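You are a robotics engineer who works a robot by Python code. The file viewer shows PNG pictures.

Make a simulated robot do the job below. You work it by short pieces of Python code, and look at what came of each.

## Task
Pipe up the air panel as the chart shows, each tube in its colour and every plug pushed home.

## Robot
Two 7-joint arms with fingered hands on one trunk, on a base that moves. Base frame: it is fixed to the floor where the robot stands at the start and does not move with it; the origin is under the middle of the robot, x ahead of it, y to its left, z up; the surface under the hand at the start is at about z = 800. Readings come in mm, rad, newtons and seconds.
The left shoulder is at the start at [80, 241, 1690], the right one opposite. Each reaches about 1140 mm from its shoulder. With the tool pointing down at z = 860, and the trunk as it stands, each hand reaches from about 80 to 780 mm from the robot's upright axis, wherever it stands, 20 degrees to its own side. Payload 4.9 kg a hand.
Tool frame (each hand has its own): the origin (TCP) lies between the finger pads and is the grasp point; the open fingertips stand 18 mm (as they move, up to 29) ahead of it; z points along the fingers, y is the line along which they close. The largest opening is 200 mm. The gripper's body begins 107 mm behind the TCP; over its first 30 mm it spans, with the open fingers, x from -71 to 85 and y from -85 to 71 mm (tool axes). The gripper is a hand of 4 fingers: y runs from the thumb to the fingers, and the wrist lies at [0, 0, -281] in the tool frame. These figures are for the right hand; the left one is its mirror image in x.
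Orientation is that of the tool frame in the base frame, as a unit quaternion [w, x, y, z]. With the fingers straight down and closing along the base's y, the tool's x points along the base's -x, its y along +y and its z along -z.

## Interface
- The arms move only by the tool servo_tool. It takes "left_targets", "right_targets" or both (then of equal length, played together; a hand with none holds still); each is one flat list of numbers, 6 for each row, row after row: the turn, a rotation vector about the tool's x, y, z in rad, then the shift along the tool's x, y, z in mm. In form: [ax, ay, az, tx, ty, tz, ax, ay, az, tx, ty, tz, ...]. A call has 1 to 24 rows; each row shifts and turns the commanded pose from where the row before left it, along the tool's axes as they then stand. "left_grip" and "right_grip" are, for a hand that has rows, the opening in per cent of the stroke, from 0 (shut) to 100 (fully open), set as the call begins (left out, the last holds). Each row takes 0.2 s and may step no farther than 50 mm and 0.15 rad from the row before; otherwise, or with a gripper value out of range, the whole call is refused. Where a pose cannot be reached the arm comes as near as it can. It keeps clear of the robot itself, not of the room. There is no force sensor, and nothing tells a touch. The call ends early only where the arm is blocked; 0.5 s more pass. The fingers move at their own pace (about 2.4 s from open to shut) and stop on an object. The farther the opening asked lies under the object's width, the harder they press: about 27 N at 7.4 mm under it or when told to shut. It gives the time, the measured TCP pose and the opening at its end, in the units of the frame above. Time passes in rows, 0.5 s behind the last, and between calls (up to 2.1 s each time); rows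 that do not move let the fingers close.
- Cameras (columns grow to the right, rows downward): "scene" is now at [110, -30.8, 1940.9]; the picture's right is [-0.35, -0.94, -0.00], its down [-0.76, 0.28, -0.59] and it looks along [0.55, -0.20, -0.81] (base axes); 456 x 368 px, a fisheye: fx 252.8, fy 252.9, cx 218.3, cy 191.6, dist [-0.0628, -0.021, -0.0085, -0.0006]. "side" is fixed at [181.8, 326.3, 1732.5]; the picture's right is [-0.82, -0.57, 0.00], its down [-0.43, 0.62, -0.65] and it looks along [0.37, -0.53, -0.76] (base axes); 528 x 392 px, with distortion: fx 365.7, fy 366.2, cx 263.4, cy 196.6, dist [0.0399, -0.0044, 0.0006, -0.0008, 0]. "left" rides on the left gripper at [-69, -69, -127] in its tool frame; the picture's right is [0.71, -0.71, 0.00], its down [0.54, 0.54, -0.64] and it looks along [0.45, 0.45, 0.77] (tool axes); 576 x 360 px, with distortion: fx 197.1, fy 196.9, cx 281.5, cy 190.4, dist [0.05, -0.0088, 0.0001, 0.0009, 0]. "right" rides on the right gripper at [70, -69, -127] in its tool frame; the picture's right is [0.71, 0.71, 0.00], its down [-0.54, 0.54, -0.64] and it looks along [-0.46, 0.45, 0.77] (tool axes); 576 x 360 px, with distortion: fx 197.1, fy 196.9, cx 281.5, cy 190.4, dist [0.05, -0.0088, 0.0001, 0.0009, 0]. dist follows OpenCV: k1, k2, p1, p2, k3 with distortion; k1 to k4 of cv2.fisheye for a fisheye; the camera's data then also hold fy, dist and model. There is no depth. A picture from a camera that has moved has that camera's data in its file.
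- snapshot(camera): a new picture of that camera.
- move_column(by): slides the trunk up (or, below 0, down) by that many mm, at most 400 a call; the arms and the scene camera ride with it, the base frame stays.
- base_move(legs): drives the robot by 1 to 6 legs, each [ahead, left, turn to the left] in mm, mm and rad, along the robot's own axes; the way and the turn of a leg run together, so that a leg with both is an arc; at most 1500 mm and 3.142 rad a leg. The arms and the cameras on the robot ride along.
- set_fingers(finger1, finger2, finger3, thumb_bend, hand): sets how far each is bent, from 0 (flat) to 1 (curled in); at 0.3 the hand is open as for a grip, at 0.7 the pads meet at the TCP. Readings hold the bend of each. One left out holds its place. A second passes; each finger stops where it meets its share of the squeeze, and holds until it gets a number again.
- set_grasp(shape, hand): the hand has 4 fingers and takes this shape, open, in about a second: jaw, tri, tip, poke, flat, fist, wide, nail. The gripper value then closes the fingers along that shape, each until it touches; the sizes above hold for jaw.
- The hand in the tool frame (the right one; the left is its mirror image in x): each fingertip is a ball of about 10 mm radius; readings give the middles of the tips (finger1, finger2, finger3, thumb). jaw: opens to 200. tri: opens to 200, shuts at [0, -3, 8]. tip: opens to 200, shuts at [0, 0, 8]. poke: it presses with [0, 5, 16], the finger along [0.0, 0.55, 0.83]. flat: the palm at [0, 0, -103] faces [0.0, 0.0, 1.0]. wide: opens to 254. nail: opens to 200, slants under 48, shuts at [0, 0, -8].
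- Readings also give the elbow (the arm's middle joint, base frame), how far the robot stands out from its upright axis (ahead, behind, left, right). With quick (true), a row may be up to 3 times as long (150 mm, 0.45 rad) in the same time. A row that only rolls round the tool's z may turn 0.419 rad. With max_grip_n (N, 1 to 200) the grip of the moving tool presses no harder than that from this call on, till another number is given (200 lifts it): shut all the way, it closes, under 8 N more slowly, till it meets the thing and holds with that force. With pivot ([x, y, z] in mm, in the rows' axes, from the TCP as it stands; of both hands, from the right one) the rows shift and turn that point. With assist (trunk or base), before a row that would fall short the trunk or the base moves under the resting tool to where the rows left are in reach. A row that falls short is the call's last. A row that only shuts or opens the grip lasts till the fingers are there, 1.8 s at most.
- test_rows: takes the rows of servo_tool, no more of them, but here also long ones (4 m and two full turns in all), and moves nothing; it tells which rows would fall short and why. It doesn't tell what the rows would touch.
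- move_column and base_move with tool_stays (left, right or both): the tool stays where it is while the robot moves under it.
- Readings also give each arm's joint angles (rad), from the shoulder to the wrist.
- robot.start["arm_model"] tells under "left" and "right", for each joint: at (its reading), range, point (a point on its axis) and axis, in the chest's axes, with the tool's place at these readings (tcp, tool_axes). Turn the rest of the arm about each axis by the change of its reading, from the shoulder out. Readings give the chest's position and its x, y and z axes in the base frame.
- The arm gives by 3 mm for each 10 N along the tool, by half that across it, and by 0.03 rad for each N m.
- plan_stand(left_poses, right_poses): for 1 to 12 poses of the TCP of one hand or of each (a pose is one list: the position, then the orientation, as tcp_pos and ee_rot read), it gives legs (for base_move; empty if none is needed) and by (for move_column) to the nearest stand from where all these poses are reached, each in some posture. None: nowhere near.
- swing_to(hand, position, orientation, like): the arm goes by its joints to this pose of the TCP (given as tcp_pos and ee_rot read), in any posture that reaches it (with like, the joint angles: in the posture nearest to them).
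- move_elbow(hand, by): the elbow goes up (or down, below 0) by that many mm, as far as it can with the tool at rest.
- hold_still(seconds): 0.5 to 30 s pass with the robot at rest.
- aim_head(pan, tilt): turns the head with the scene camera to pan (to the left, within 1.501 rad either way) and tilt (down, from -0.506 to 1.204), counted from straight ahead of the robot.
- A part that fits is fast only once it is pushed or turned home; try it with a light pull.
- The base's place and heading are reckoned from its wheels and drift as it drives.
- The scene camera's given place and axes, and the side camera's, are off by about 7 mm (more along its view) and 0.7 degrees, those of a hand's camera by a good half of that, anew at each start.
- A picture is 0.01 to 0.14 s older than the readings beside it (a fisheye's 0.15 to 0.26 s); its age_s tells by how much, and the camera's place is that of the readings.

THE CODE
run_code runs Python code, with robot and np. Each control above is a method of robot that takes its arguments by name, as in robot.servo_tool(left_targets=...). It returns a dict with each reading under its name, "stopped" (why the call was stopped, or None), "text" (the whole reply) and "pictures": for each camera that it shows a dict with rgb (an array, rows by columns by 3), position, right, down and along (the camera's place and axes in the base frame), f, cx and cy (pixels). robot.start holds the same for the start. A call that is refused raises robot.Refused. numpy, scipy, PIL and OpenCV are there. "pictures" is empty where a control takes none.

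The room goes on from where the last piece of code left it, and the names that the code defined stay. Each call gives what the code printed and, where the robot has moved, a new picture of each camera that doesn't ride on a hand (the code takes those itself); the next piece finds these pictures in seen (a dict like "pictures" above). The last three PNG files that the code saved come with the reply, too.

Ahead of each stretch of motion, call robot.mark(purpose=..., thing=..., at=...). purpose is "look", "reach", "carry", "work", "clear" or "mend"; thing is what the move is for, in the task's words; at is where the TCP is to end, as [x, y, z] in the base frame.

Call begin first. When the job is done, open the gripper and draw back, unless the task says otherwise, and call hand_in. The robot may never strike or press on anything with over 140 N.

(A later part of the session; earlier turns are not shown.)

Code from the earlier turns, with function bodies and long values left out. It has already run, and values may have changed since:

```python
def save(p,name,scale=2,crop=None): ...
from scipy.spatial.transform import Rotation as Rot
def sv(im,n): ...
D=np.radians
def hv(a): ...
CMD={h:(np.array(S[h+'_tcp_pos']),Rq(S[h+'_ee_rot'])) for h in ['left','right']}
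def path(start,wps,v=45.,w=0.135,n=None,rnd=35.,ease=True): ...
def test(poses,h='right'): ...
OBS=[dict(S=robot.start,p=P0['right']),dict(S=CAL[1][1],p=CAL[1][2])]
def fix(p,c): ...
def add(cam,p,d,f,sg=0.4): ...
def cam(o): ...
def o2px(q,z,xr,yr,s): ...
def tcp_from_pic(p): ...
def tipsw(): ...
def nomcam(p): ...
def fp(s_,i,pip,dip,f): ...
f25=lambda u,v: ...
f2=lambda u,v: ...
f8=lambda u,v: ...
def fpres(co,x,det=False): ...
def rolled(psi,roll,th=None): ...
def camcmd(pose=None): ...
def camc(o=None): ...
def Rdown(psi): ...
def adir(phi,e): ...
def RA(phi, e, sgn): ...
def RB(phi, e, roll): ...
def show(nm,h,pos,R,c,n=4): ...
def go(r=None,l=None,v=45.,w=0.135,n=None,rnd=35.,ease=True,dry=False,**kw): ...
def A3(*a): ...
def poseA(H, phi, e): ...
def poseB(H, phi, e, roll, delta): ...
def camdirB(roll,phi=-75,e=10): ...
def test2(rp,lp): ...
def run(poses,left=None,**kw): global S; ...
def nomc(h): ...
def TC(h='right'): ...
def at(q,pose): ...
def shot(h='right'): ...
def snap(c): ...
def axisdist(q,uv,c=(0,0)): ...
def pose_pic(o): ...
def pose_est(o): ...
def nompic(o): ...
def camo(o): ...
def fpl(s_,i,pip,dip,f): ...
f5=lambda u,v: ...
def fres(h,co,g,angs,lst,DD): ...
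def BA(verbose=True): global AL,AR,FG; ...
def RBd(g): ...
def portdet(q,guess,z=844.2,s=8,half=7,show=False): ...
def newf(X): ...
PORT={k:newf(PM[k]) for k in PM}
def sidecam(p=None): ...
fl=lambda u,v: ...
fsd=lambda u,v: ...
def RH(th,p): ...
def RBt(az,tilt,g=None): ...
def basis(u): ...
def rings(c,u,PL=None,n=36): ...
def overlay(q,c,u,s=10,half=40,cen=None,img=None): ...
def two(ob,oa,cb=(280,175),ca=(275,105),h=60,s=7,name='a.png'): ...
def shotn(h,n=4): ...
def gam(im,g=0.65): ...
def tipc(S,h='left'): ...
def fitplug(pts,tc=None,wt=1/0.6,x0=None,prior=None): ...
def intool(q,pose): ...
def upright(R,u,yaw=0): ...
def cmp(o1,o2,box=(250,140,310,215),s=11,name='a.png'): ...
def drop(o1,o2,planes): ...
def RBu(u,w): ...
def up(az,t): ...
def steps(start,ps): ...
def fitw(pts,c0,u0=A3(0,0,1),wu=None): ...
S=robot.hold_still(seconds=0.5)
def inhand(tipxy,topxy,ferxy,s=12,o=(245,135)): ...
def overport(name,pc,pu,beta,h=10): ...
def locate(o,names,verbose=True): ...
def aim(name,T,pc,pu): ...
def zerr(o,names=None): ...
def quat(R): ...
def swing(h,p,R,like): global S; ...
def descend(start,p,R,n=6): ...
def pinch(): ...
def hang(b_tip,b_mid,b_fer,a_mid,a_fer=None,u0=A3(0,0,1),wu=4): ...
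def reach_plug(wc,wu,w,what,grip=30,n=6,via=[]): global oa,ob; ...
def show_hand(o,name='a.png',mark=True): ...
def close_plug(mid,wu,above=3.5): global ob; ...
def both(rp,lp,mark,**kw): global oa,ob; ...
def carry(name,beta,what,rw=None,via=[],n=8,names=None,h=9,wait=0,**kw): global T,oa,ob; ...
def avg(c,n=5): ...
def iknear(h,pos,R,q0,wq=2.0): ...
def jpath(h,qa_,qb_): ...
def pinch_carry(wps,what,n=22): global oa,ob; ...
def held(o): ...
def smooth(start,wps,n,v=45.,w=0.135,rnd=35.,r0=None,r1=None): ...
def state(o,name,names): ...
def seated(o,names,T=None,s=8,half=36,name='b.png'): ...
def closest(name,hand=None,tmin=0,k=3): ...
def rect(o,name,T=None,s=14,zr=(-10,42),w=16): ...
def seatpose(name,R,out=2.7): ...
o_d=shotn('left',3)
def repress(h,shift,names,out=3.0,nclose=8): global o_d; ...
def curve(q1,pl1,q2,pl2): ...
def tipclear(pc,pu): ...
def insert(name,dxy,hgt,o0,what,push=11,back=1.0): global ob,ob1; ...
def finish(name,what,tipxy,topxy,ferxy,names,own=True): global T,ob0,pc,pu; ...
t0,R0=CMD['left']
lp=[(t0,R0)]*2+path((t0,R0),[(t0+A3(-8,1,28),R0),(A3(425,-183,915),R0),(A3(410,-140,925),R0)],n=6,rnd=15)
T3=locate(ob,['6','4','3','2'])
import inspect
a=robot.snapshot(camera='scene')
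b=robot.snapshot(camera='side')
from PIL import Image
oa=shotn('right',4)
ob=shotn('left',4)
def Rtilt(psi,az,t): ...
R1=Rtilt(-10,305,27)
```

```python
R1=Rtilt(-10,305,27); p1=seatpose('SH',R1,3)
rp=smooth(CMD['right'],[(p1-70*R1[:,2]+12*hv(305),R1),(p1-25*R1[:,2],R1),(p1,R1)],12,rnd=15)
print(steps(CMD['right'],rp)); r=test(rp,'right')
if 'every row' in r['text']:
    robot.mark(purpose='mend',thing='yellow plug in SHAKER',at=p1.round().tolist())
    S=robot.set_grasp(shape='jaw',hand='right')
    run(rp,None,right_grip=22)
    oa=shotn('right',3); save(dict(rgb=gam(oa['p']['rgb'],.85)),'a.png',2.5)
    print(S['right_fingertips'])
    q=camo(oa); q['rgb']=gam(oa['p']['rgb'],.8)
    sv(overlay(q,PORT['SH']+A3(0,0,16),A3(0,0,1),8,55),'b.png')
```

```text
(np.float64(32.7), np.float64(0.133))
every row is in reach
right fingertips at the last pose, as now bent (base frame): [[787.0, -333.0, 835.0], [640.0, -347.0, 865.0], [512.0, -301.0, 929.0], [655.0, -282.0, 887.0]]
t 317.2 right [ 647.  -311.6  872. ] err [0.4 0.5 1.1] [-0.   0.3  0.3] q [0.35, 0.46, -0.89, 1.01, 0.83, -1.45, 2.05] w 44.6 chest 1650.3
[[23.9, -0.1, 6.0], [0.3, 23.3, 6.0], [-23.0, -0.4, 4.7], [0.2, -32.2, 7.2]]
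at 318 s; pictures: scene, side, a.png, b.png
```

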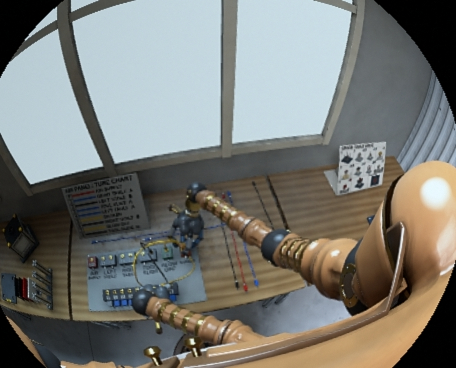

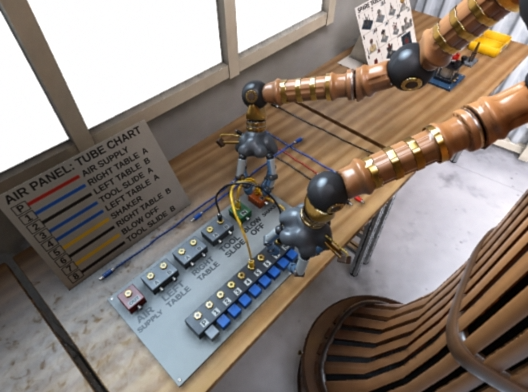

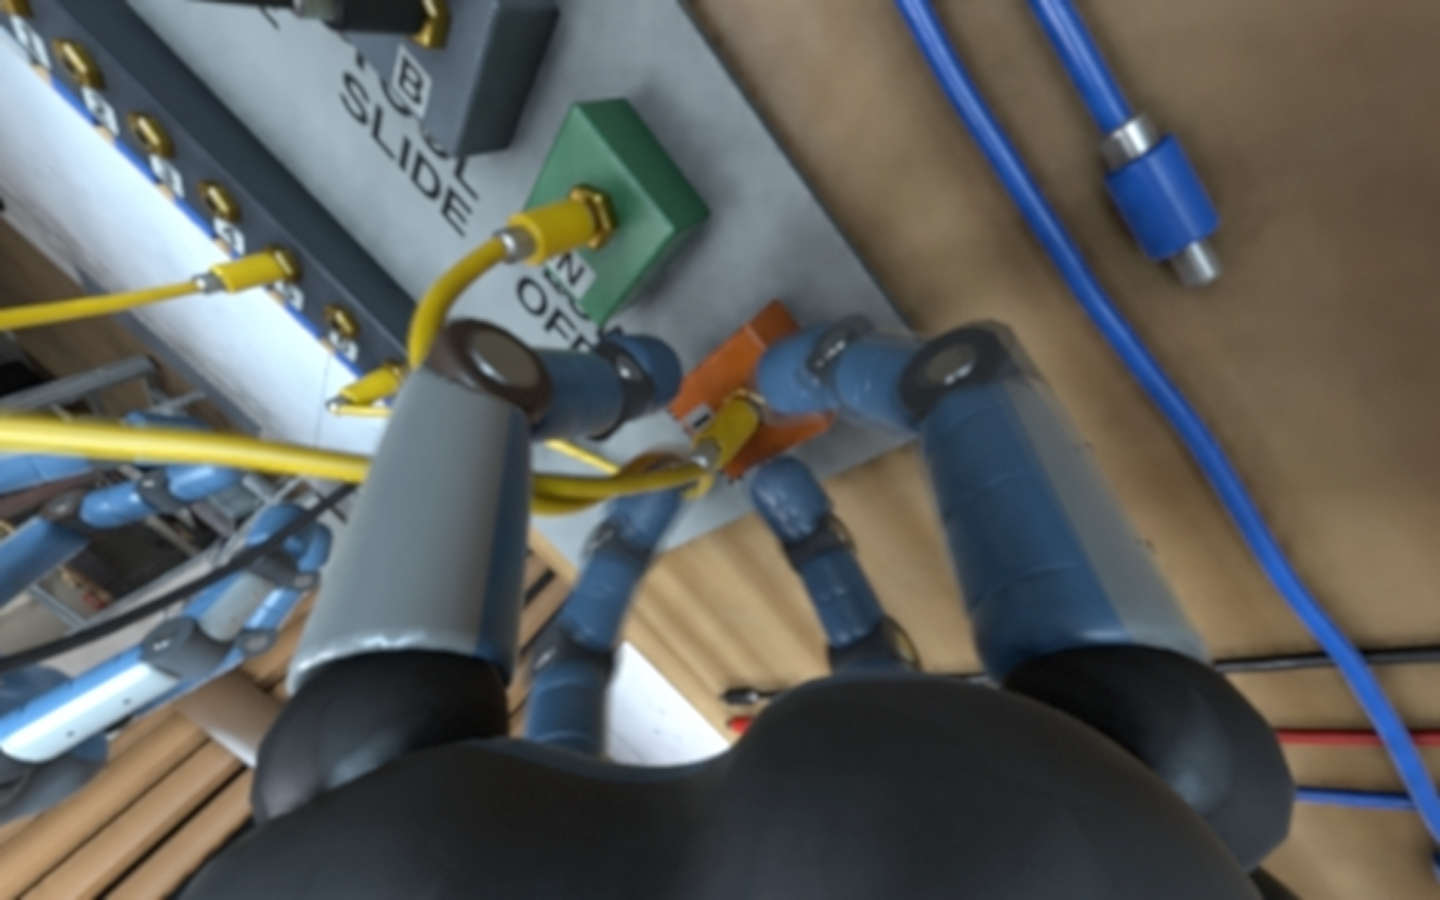

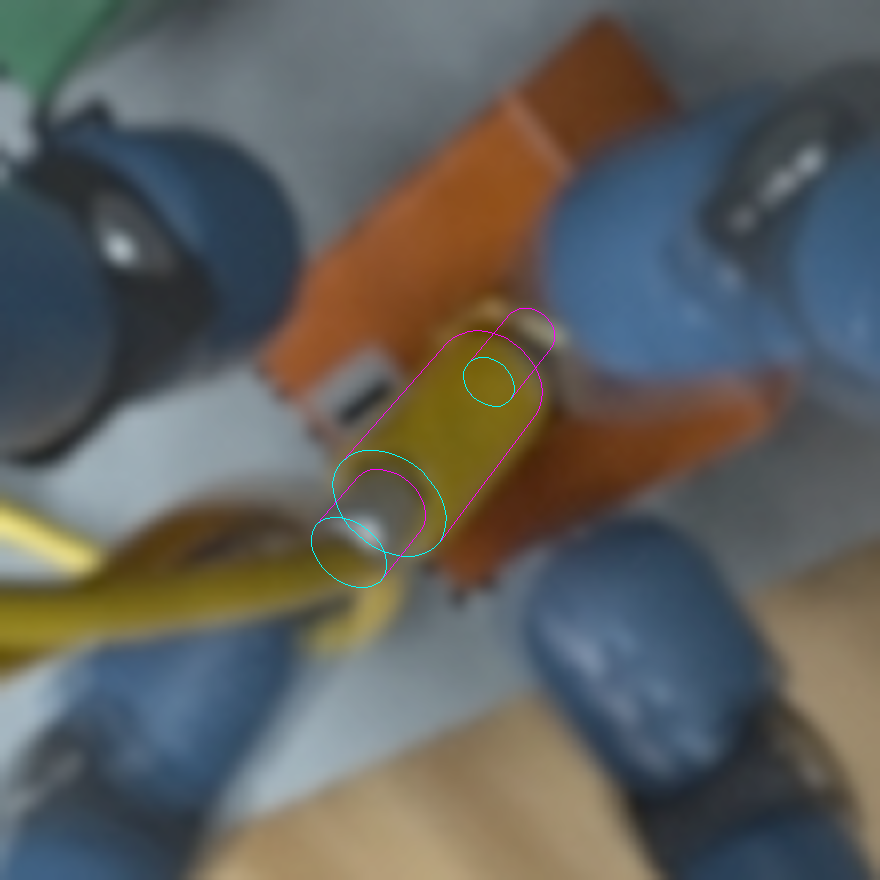

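```python
oa=shotn('right',6); ob=shotn('left',6)
save(dict(rgb=gam(oa['p']['rgb'],.7)),'a.png',7,(200,120,350,270)); save(dict(rgb=gam(ob['p']['rgb'],.8)),'b.png',5,(130,140,330,300))
sd=avg('side',5); save(sd,'c.png',7,(200,130,320,250))
print(robot.snapshot(camera='right').keys())
```

```text
dict_keys(['stopped', 'text', 'taken', 'pictures'])
at 319 s; pictures: a.png, b.png, c.png
```

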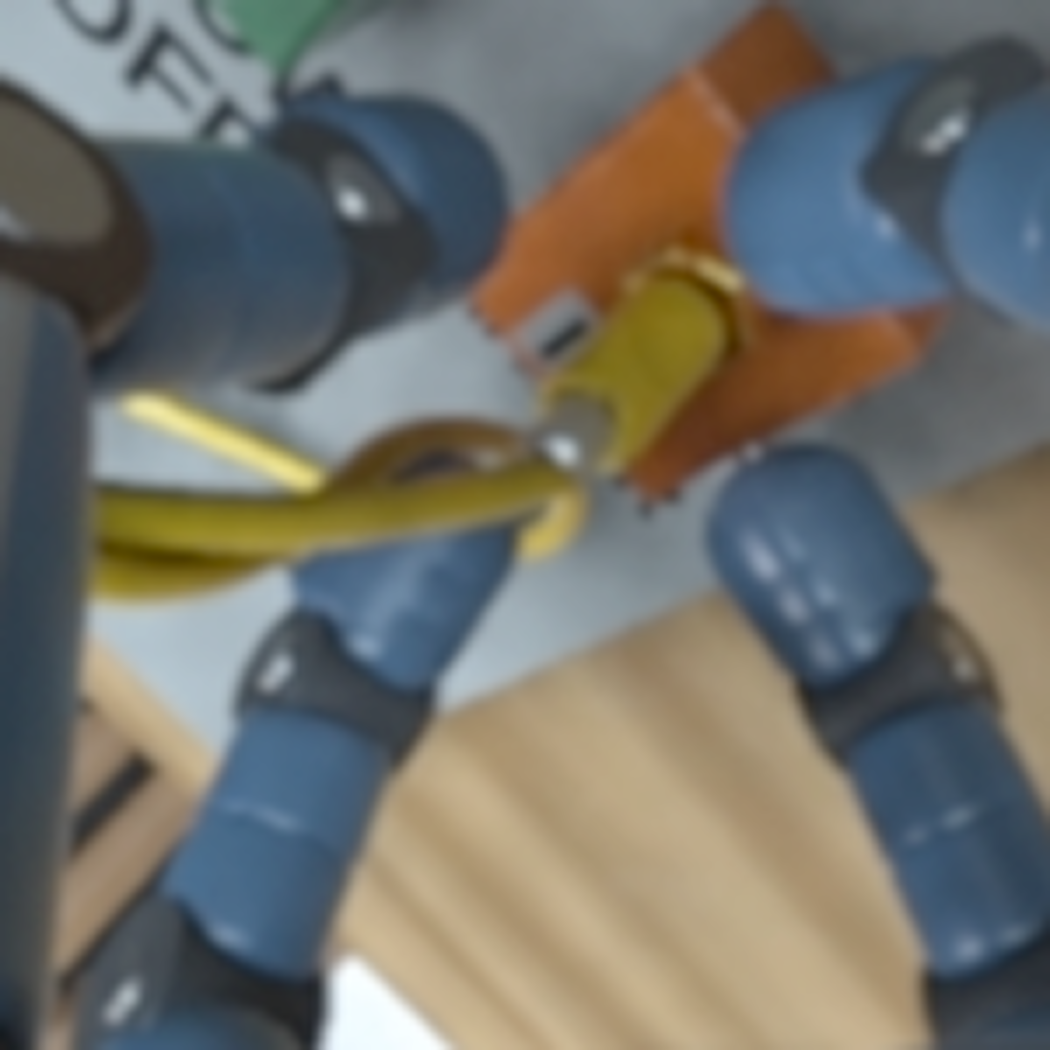

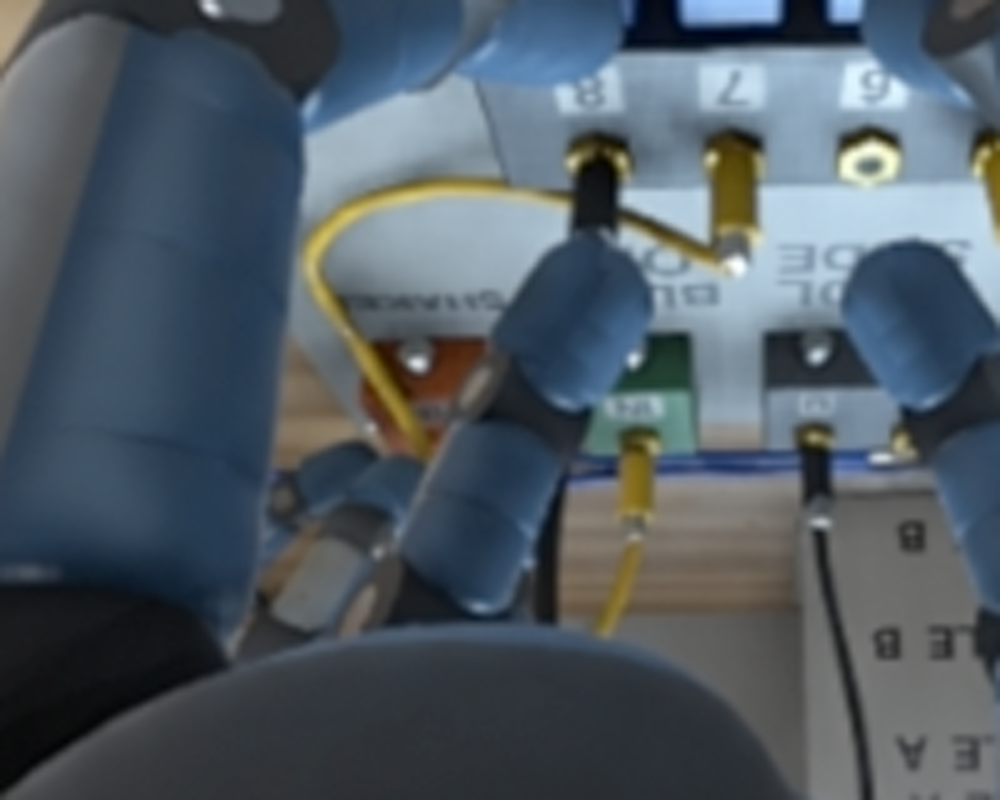

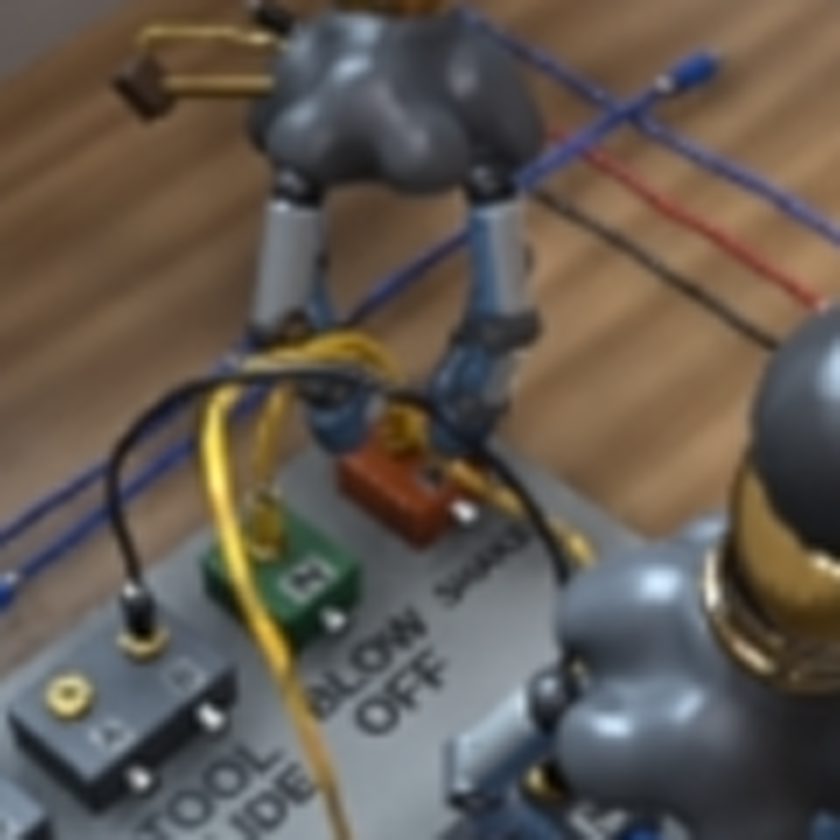

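```python
robot.mark(purpose='work',thing='yellow plug in SHAKER',at=(p1-A3(0,0,3)).round().tolist())
OBS.append(oa)
repress('right',A3(0,0,0),[],out=3.0,nclose=7)
print(S['right_fingertips'])
sv(np.hstack([rect(oa,'SH',None,12,(-16,50),15),rect(o_d,'SH',None,12,(-16,50),15),rect(o_d,'BO',None,12,(-16,50),15)]),'b.png')
save(dict(rgb=gam(o_d['p']['rgb'],.8)),'c.png',2.5)
```

```text
t 321.8 right [ 648.4 -312.6  870.2] err [ 1.8 -0.5 -0.7] [-0.2 -0.   0.2] q [0.35, 0.46, -0.89, 1.01, 0.82, -1.44, 2.05] w 8.7 chest 1650.6
t 323.7 right [ 648.5 -313.5  867.1] err [ 1.9 -1.4 -0.8] [-0.2 -0.1  0.2] q [0.36, 0.47, -0.92, 1.0, 0.84, -1.43, 2.06] w 8.4 chest 1649.9
[ 0.9 -0.8 -0.7] 
[ 1.7 -0.8 -0. ] 
[[13.2, -1.6, 8.7], [-2.1, 14.2, 8.1], [-14.2, 1.1, 7.6], [0.7, -13.0, 7.9]]
at 324 s; pictures: scene, side, a.png, b.png, c.png
```

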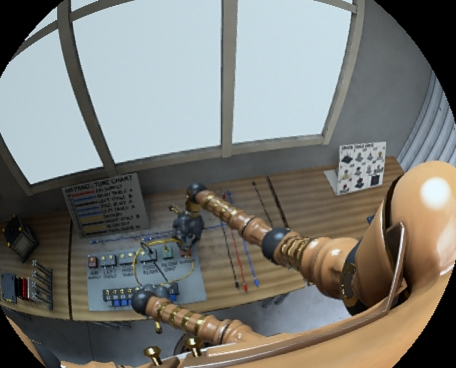

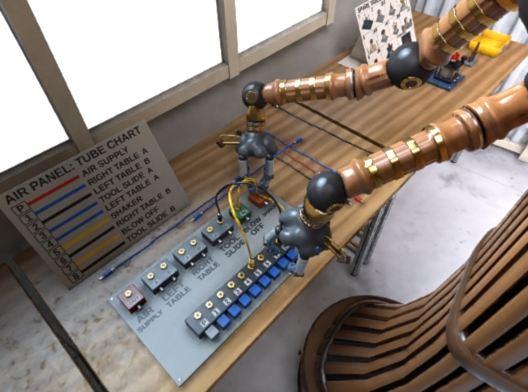

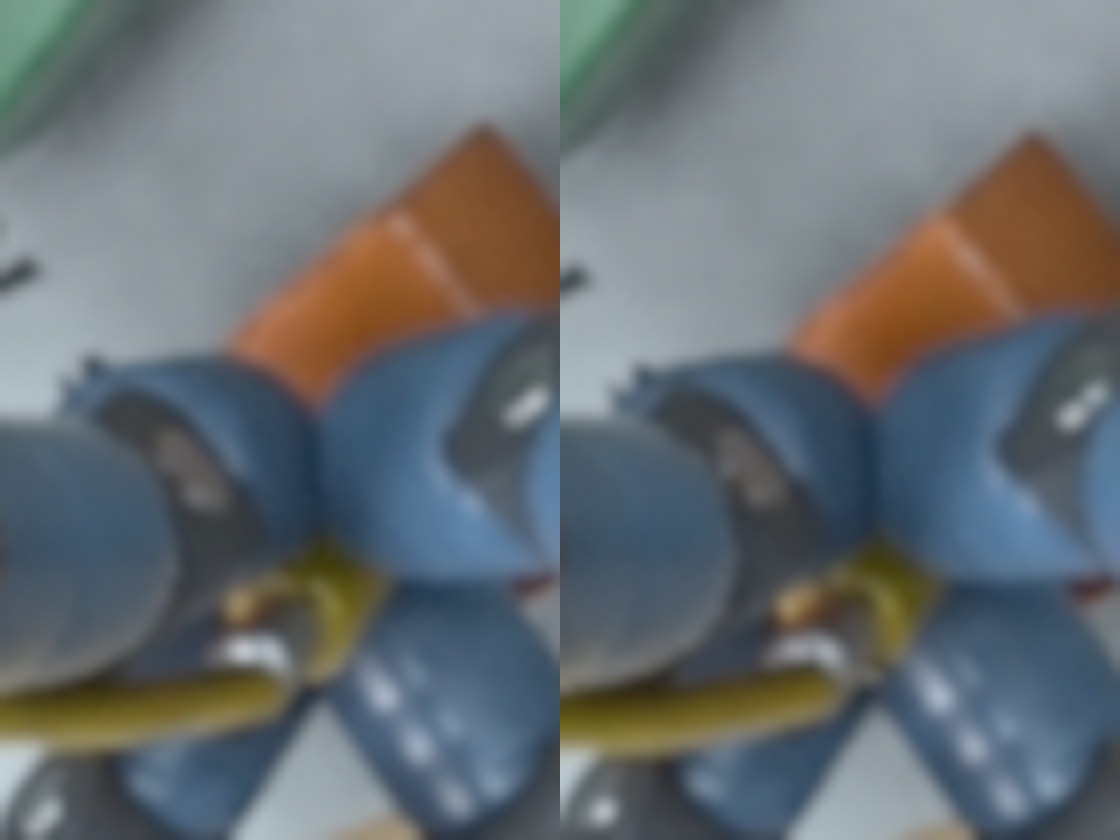

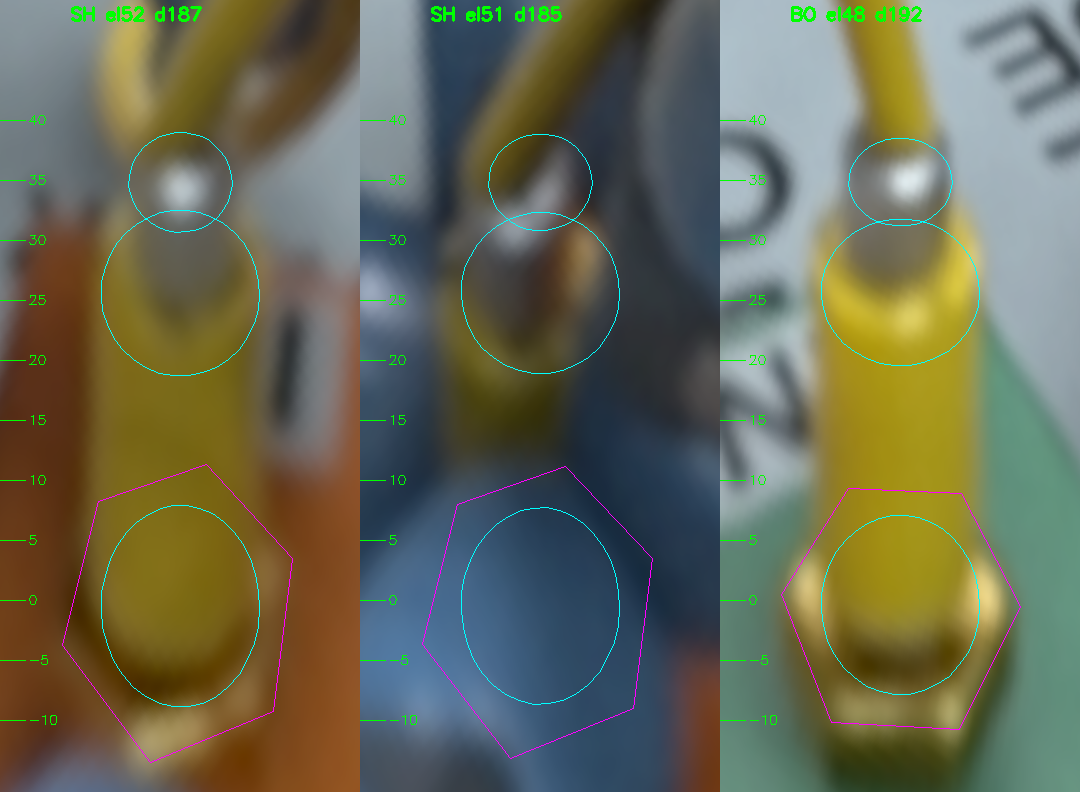

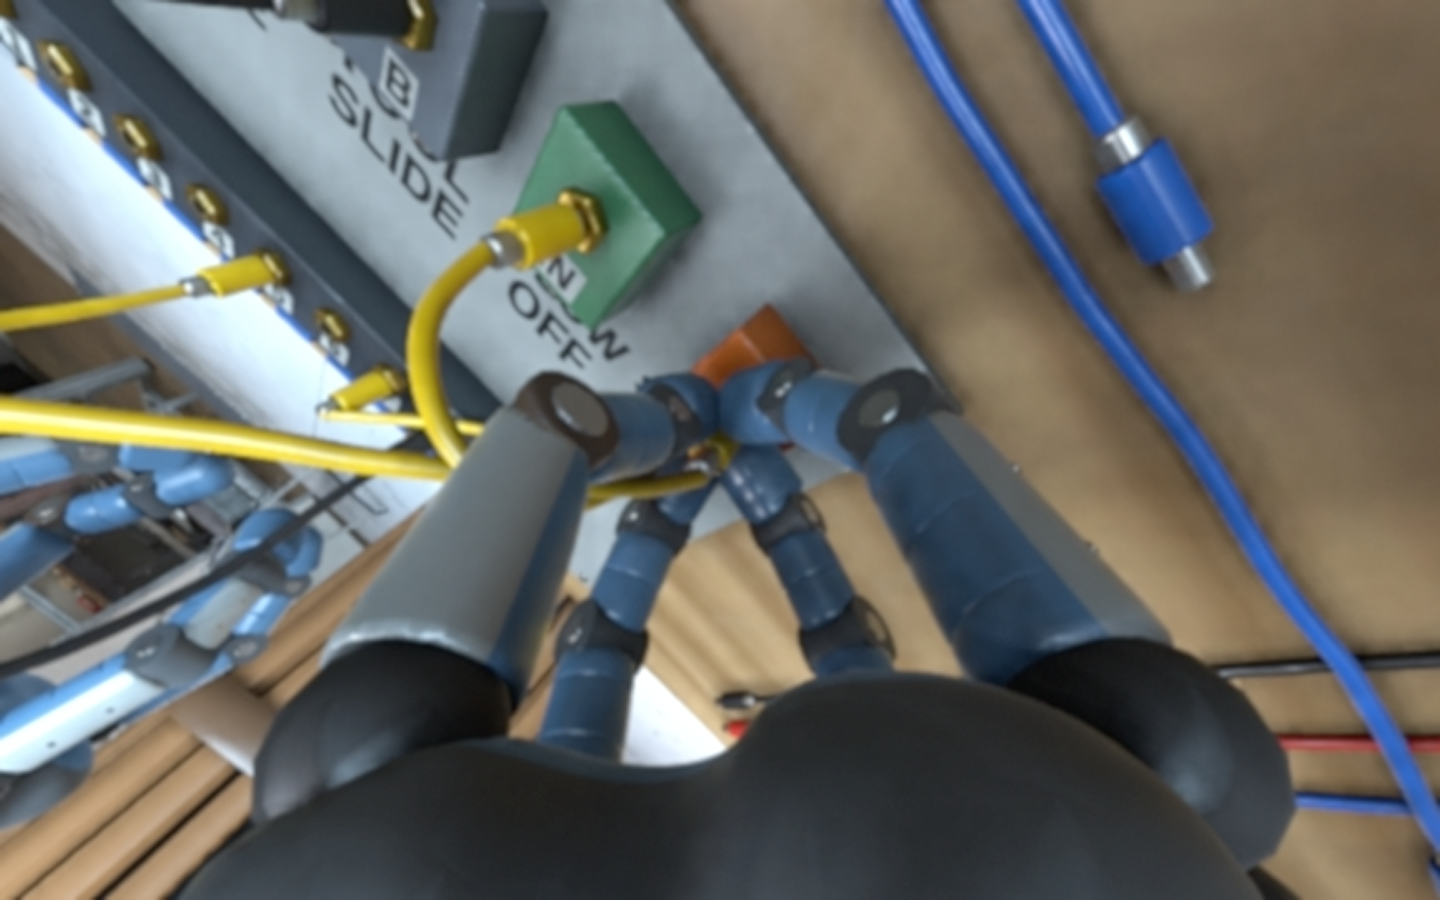

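```python
t0,R0=CMD['right']
R2=Rtilt(25,340,23); p2=seatpose('BO',R2,3)
Rm=Rtilt(8,322,25)
wps=[(t0-42*R0[:,2]+6*hv(305),R0),(A3(705,-318,925),Rm),(A3(715,-255,922),R2),(p2-30*R2[:,2]+4*hv(340),R2),(p2,R2)]
rp=[(t0,R0)]*2+smooth(CMD['right'],wps,14,rnd=15,r0=4,r1=5)
print(steps(CMD['right'],rp)); r=test(rp,'right')
if 'every row' in r['text']:
    robot.mark(purpose='mend',thing='yellow plug in BLOW OFF',at=p2.round().tolist())
    run(rp,None,right_grip=21)
    oa=shotn('right',4); save(dict(rgb=gam(oa['p']['rgb'],.8)),'a.png',2.5)
    print(S['right_fingertips'])
    q=camo(oa); q['rgb']=gam(oa['p']['rgb'],.8)
    sv(overlay(q,PORT['BO']+A3(0,0,16),A3(0,0,1),8,55),'b.png')
    sv(np.hstack([rect(oa,n_,None,12,(-16,50),15) for n_ in ['SH','BO','TB']]),'c.png')
```

```text
(np.float64(27.9), np.float64(0.105))
every row is in reach
right fingertips at the last pose, as now bent (base frame): [[667.0, -219.0, 860.0], [660.0, -239.0, 860.0], [645.0, -233.0, 867.0], [652.0, -214.0, 867.0]]
t 328.6 right [ 659.7 -226.6  869.4] err [-0.4 -0.1 -1.7] [-0.2  0.3 -0.1] q [-0.11, 0.73, -0.91, 0.55, 0.94, -1.4, 1.62] w 42.8 chest 1650.2
[[31.3, 0.2, 8.7], [1.3, 31.1, 9.8], [-31.0, -0.3, 7.6], [-0.5, -30.7, 8.2]]
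at 329 s; pictures: scene, side, a.png, b.png, c.png
```

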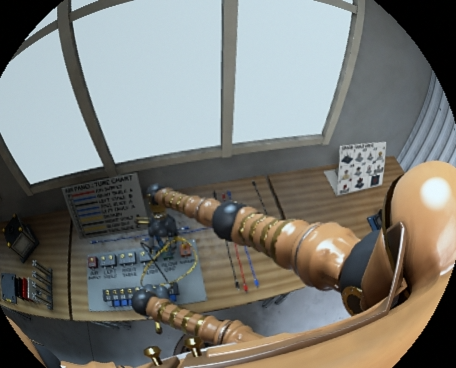

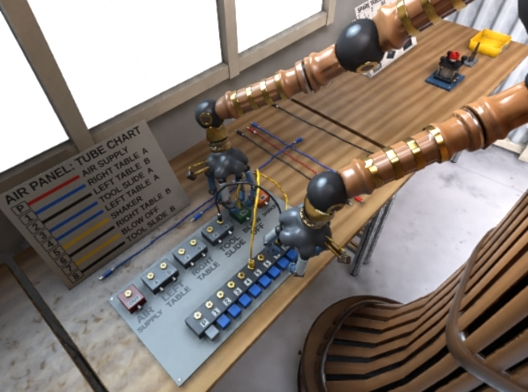

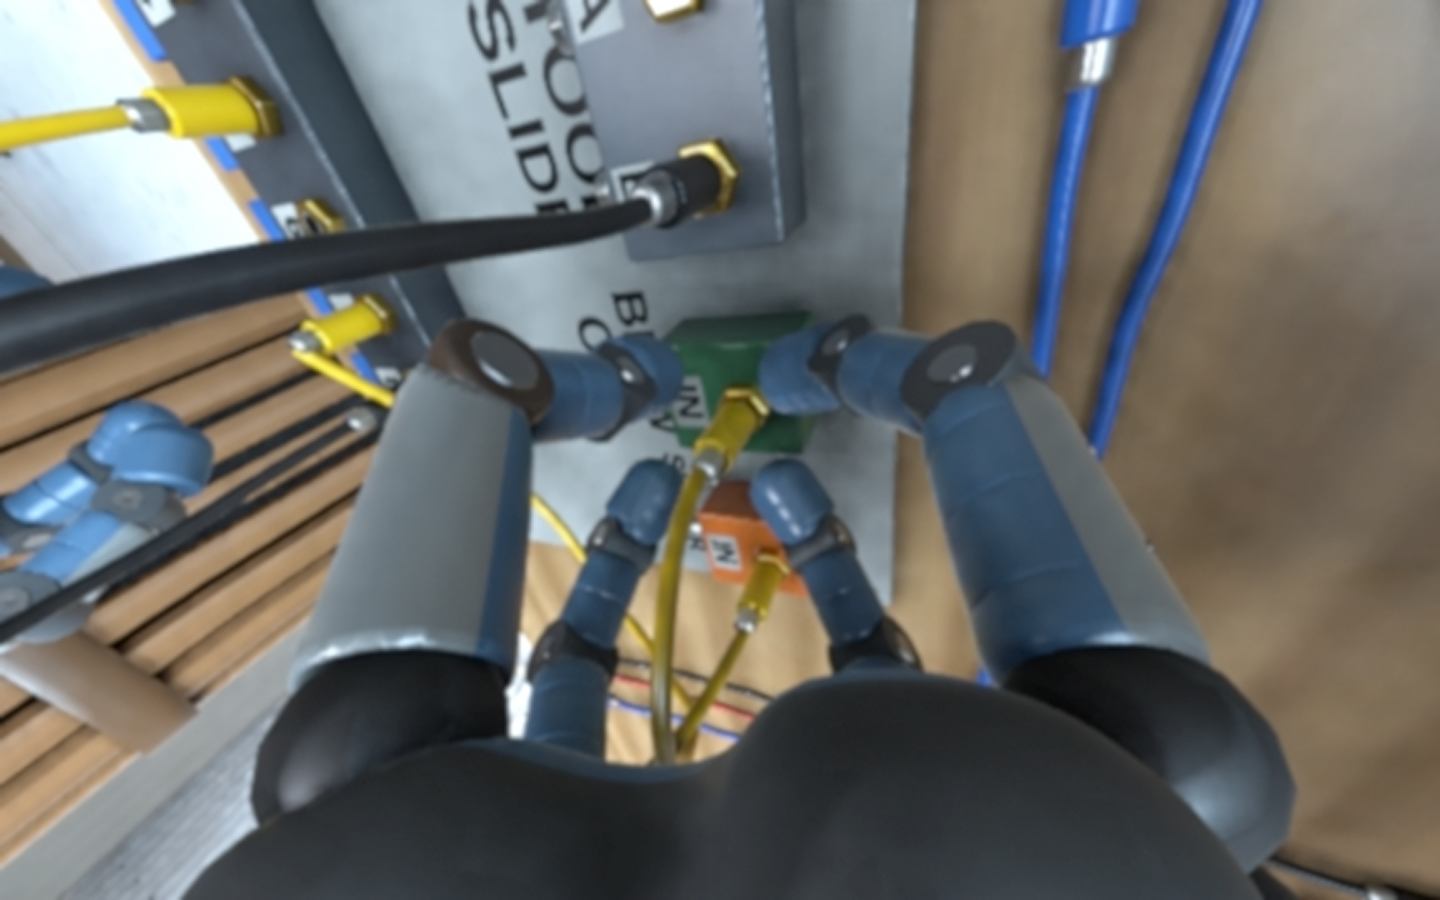

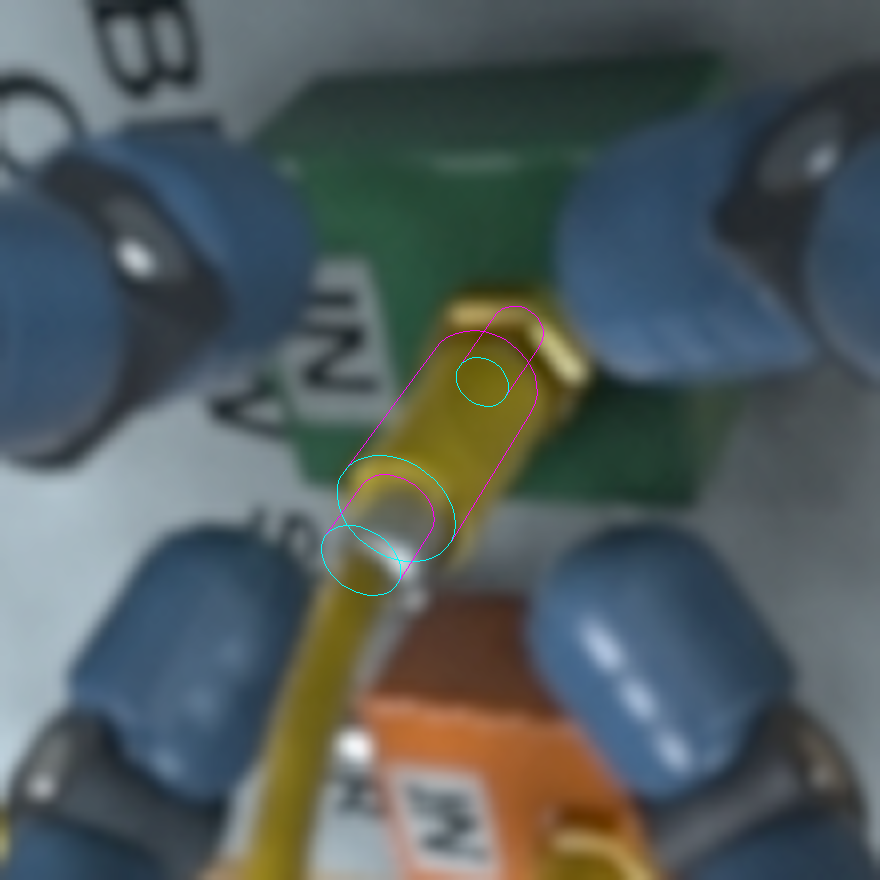

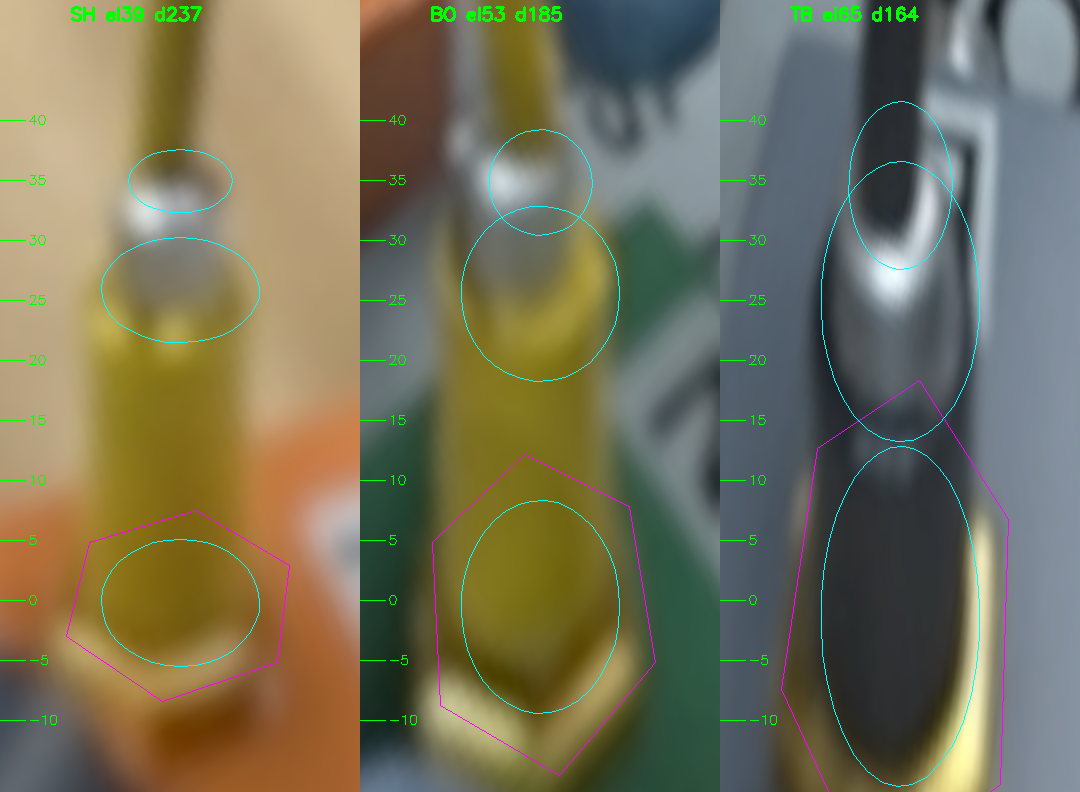

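```python
robot.mark(purpose='work',thing='yellow plug in BLOW OFF',at=(p2-A3(0,0,3)).round().tolist())
repress('right',1.0*hv(340)+A3(0,0,1.0),[],out=3.0,nclose=7)
print(S['right_fingertips'])
sv(np.hstack([rect(oa,'BO',None,12,(-16,50),15),rect(o_d,'BO',None,12,(-16,50),15),rect(o_d,'SH',None,12,(-16,50),15)]),'b.png')
save(dict(rgb=gam(o_d['p']['rgb'],.8)),'c.png',2.5)
```

```text
t 330.5 right [ 662.6 -227.9  869.2] err [ 1.6 -1.1 -2.9] [-0.3  0.1 -0.2] q [-0.11, 0.74, -0.91, 0.55, 0.94, -1.4, 1.62] w 11.3 chest 1648.7
t 332.4 right [ 662.4 -228.2  867.2] err [ 1.4 -1.4 -1.9] [-0.3  0.1 -0.2] q [-0.12, 0.74, -0.9, 0.53, 0.94, -1.39, 1.61] w 11.4 chest 1648.4
[ 0.9 -1.7 -2.3] 
[ 1.  -1.1 -1.5] 
[[14.3, 0.6, 8.4], [-0.9, 12.8, 8.4], [-12.8, -1.5, 8.5], [0.4, -13.5, 6.3]]
at 332 s; pictures: scene, side, a.png, b.png, c.png
```

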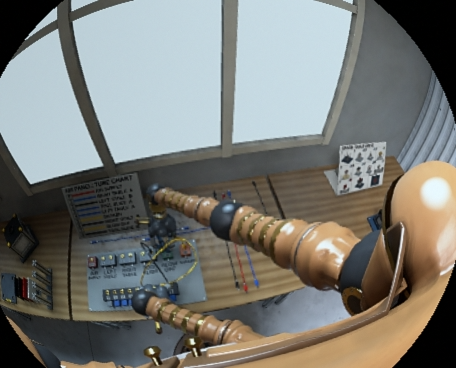

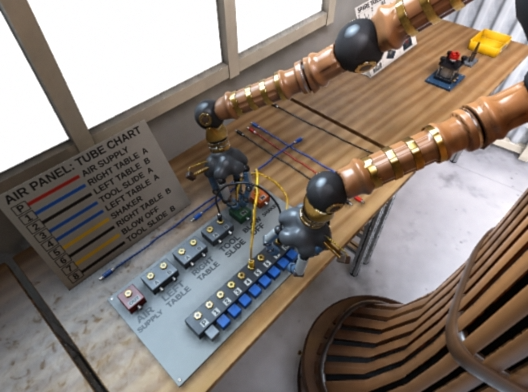

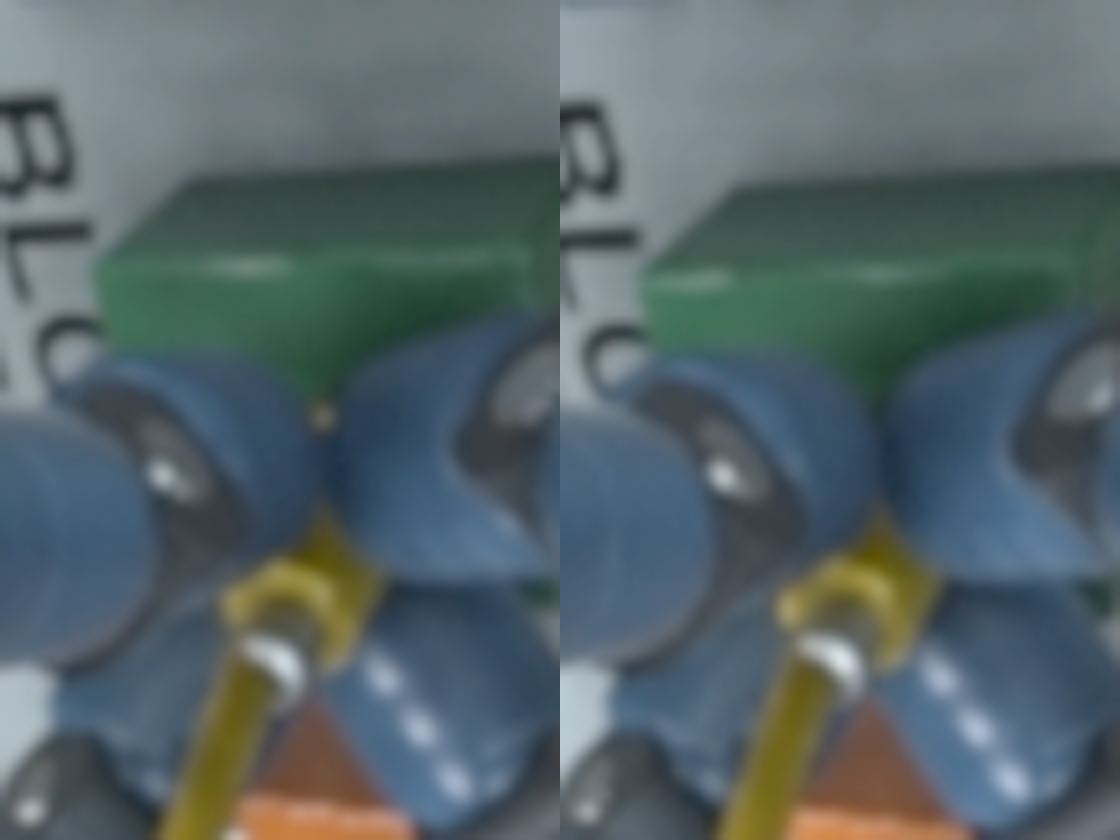

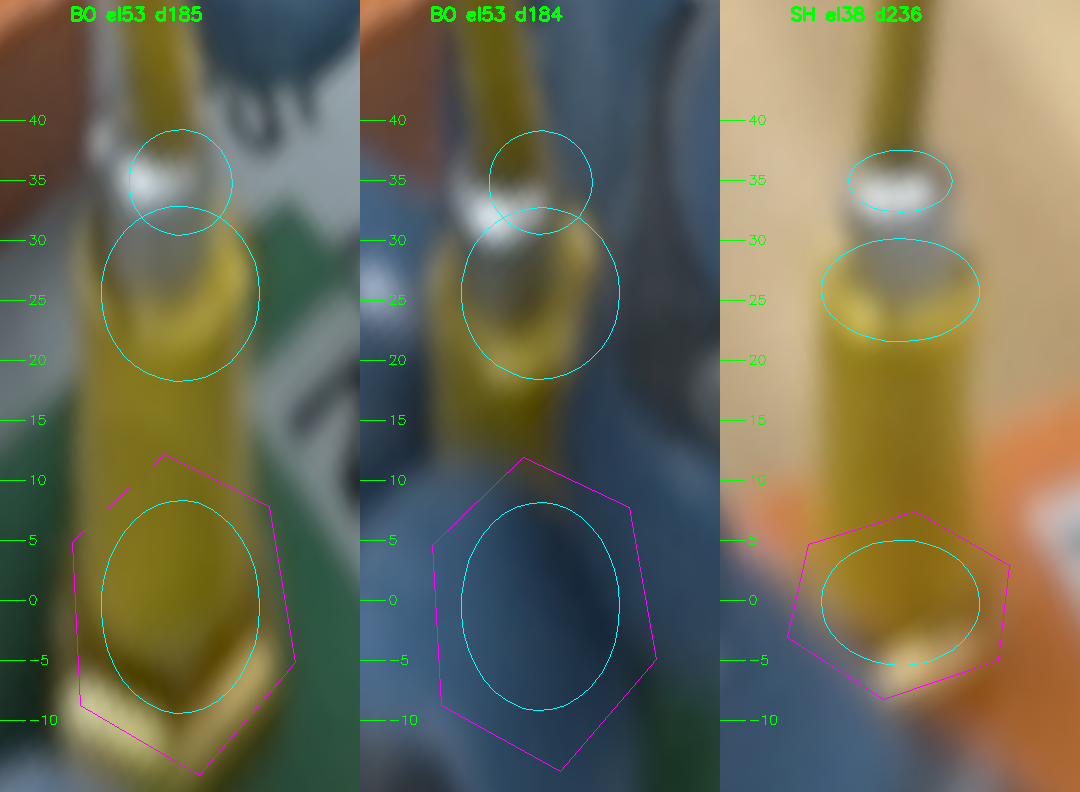

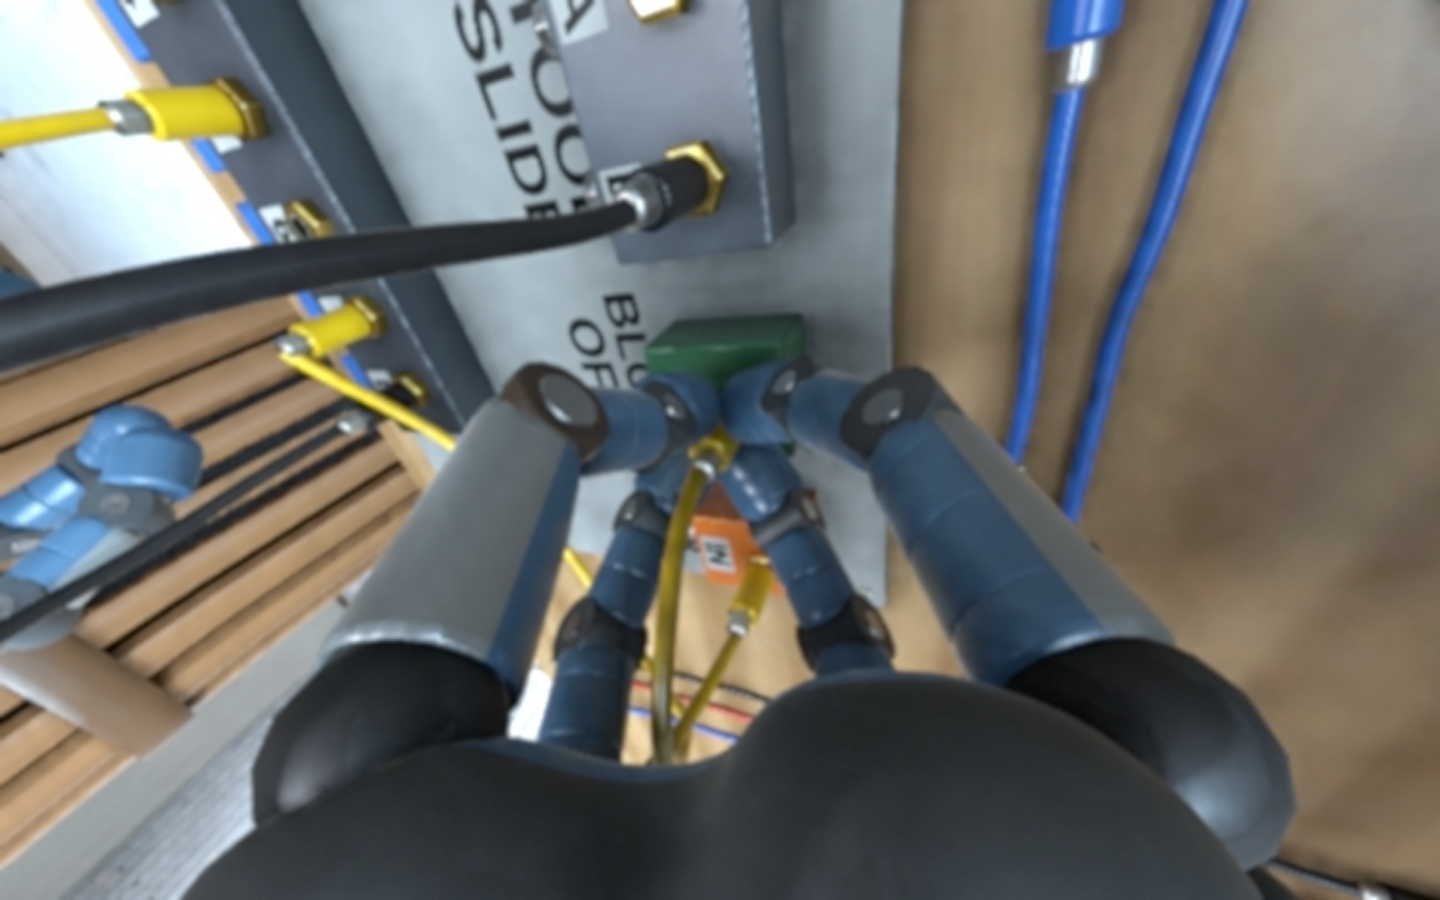

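```python
t0,R0=CMD['right']
wps=[(t0-32*R0[:,2]+8*hv(340),R0),(A3(722,-262,925),R0),(A3(735,-350,945),Rdown(55)),(A3(726,-420,945),Rdown(81.5))]
rp=[(t0,R0)]*2+smooth(CMD['right'],wps,16,rnd=15,r0=4,r1=4)
Rw=RBu(A3(0,0,1),up(125,29)); pw=A3(425,85,985)
lp=smooth(CMD['left'],[(A3(405,-60,965),Rot.from_rotvec(.35*Rot.from_matrix(Rw@CMD['left'][1].T).as_rotvec()).as_matrix()@CMD['left'][1]),(pw,Rw)],18)
ok=both(rp,lp,('clear','yellow plug in BLOW OFF',wps[-1][0]),right_grip=21)
print(S['left_elbow'],S['right_elbow'])
oa=shotn('right',4)
sv(np.hstack([rect(oa,n_,None,12,(-16,50),15) for n_ in ['SH','BO','TB']]),'c.png')
```

```text
R (np.float64(35.5), np.float64(0.116))
L (np.float64(25.4), np.float64(0.094))
STOPPED stopped in row 15 (right hand): the arm was blocked; the commanded pose is now the measured one
t 336.8 right [ 710.1 -328.5  927.8] err [0. 0. 0.] [0. 0. 0.] q [0.5, 0.6, -1.33, 1.3, 0.59, -1.43, 1.21] w 40.4 chest 1651.0
t 336.8 left [425.4  69.6 982.2] err [0. 0. 0.] [0. 0. 0.] q [1.26, -0.42, -0.34, 2.09, 0.34, -1.81, -2.55] w 59.4 chest 1651.0
[99.8, -169.6, 1227.2] [379.7, -593.5, 1284.5]
at 337 s; pictures: scene, side, a.png, b.png, c.png
```

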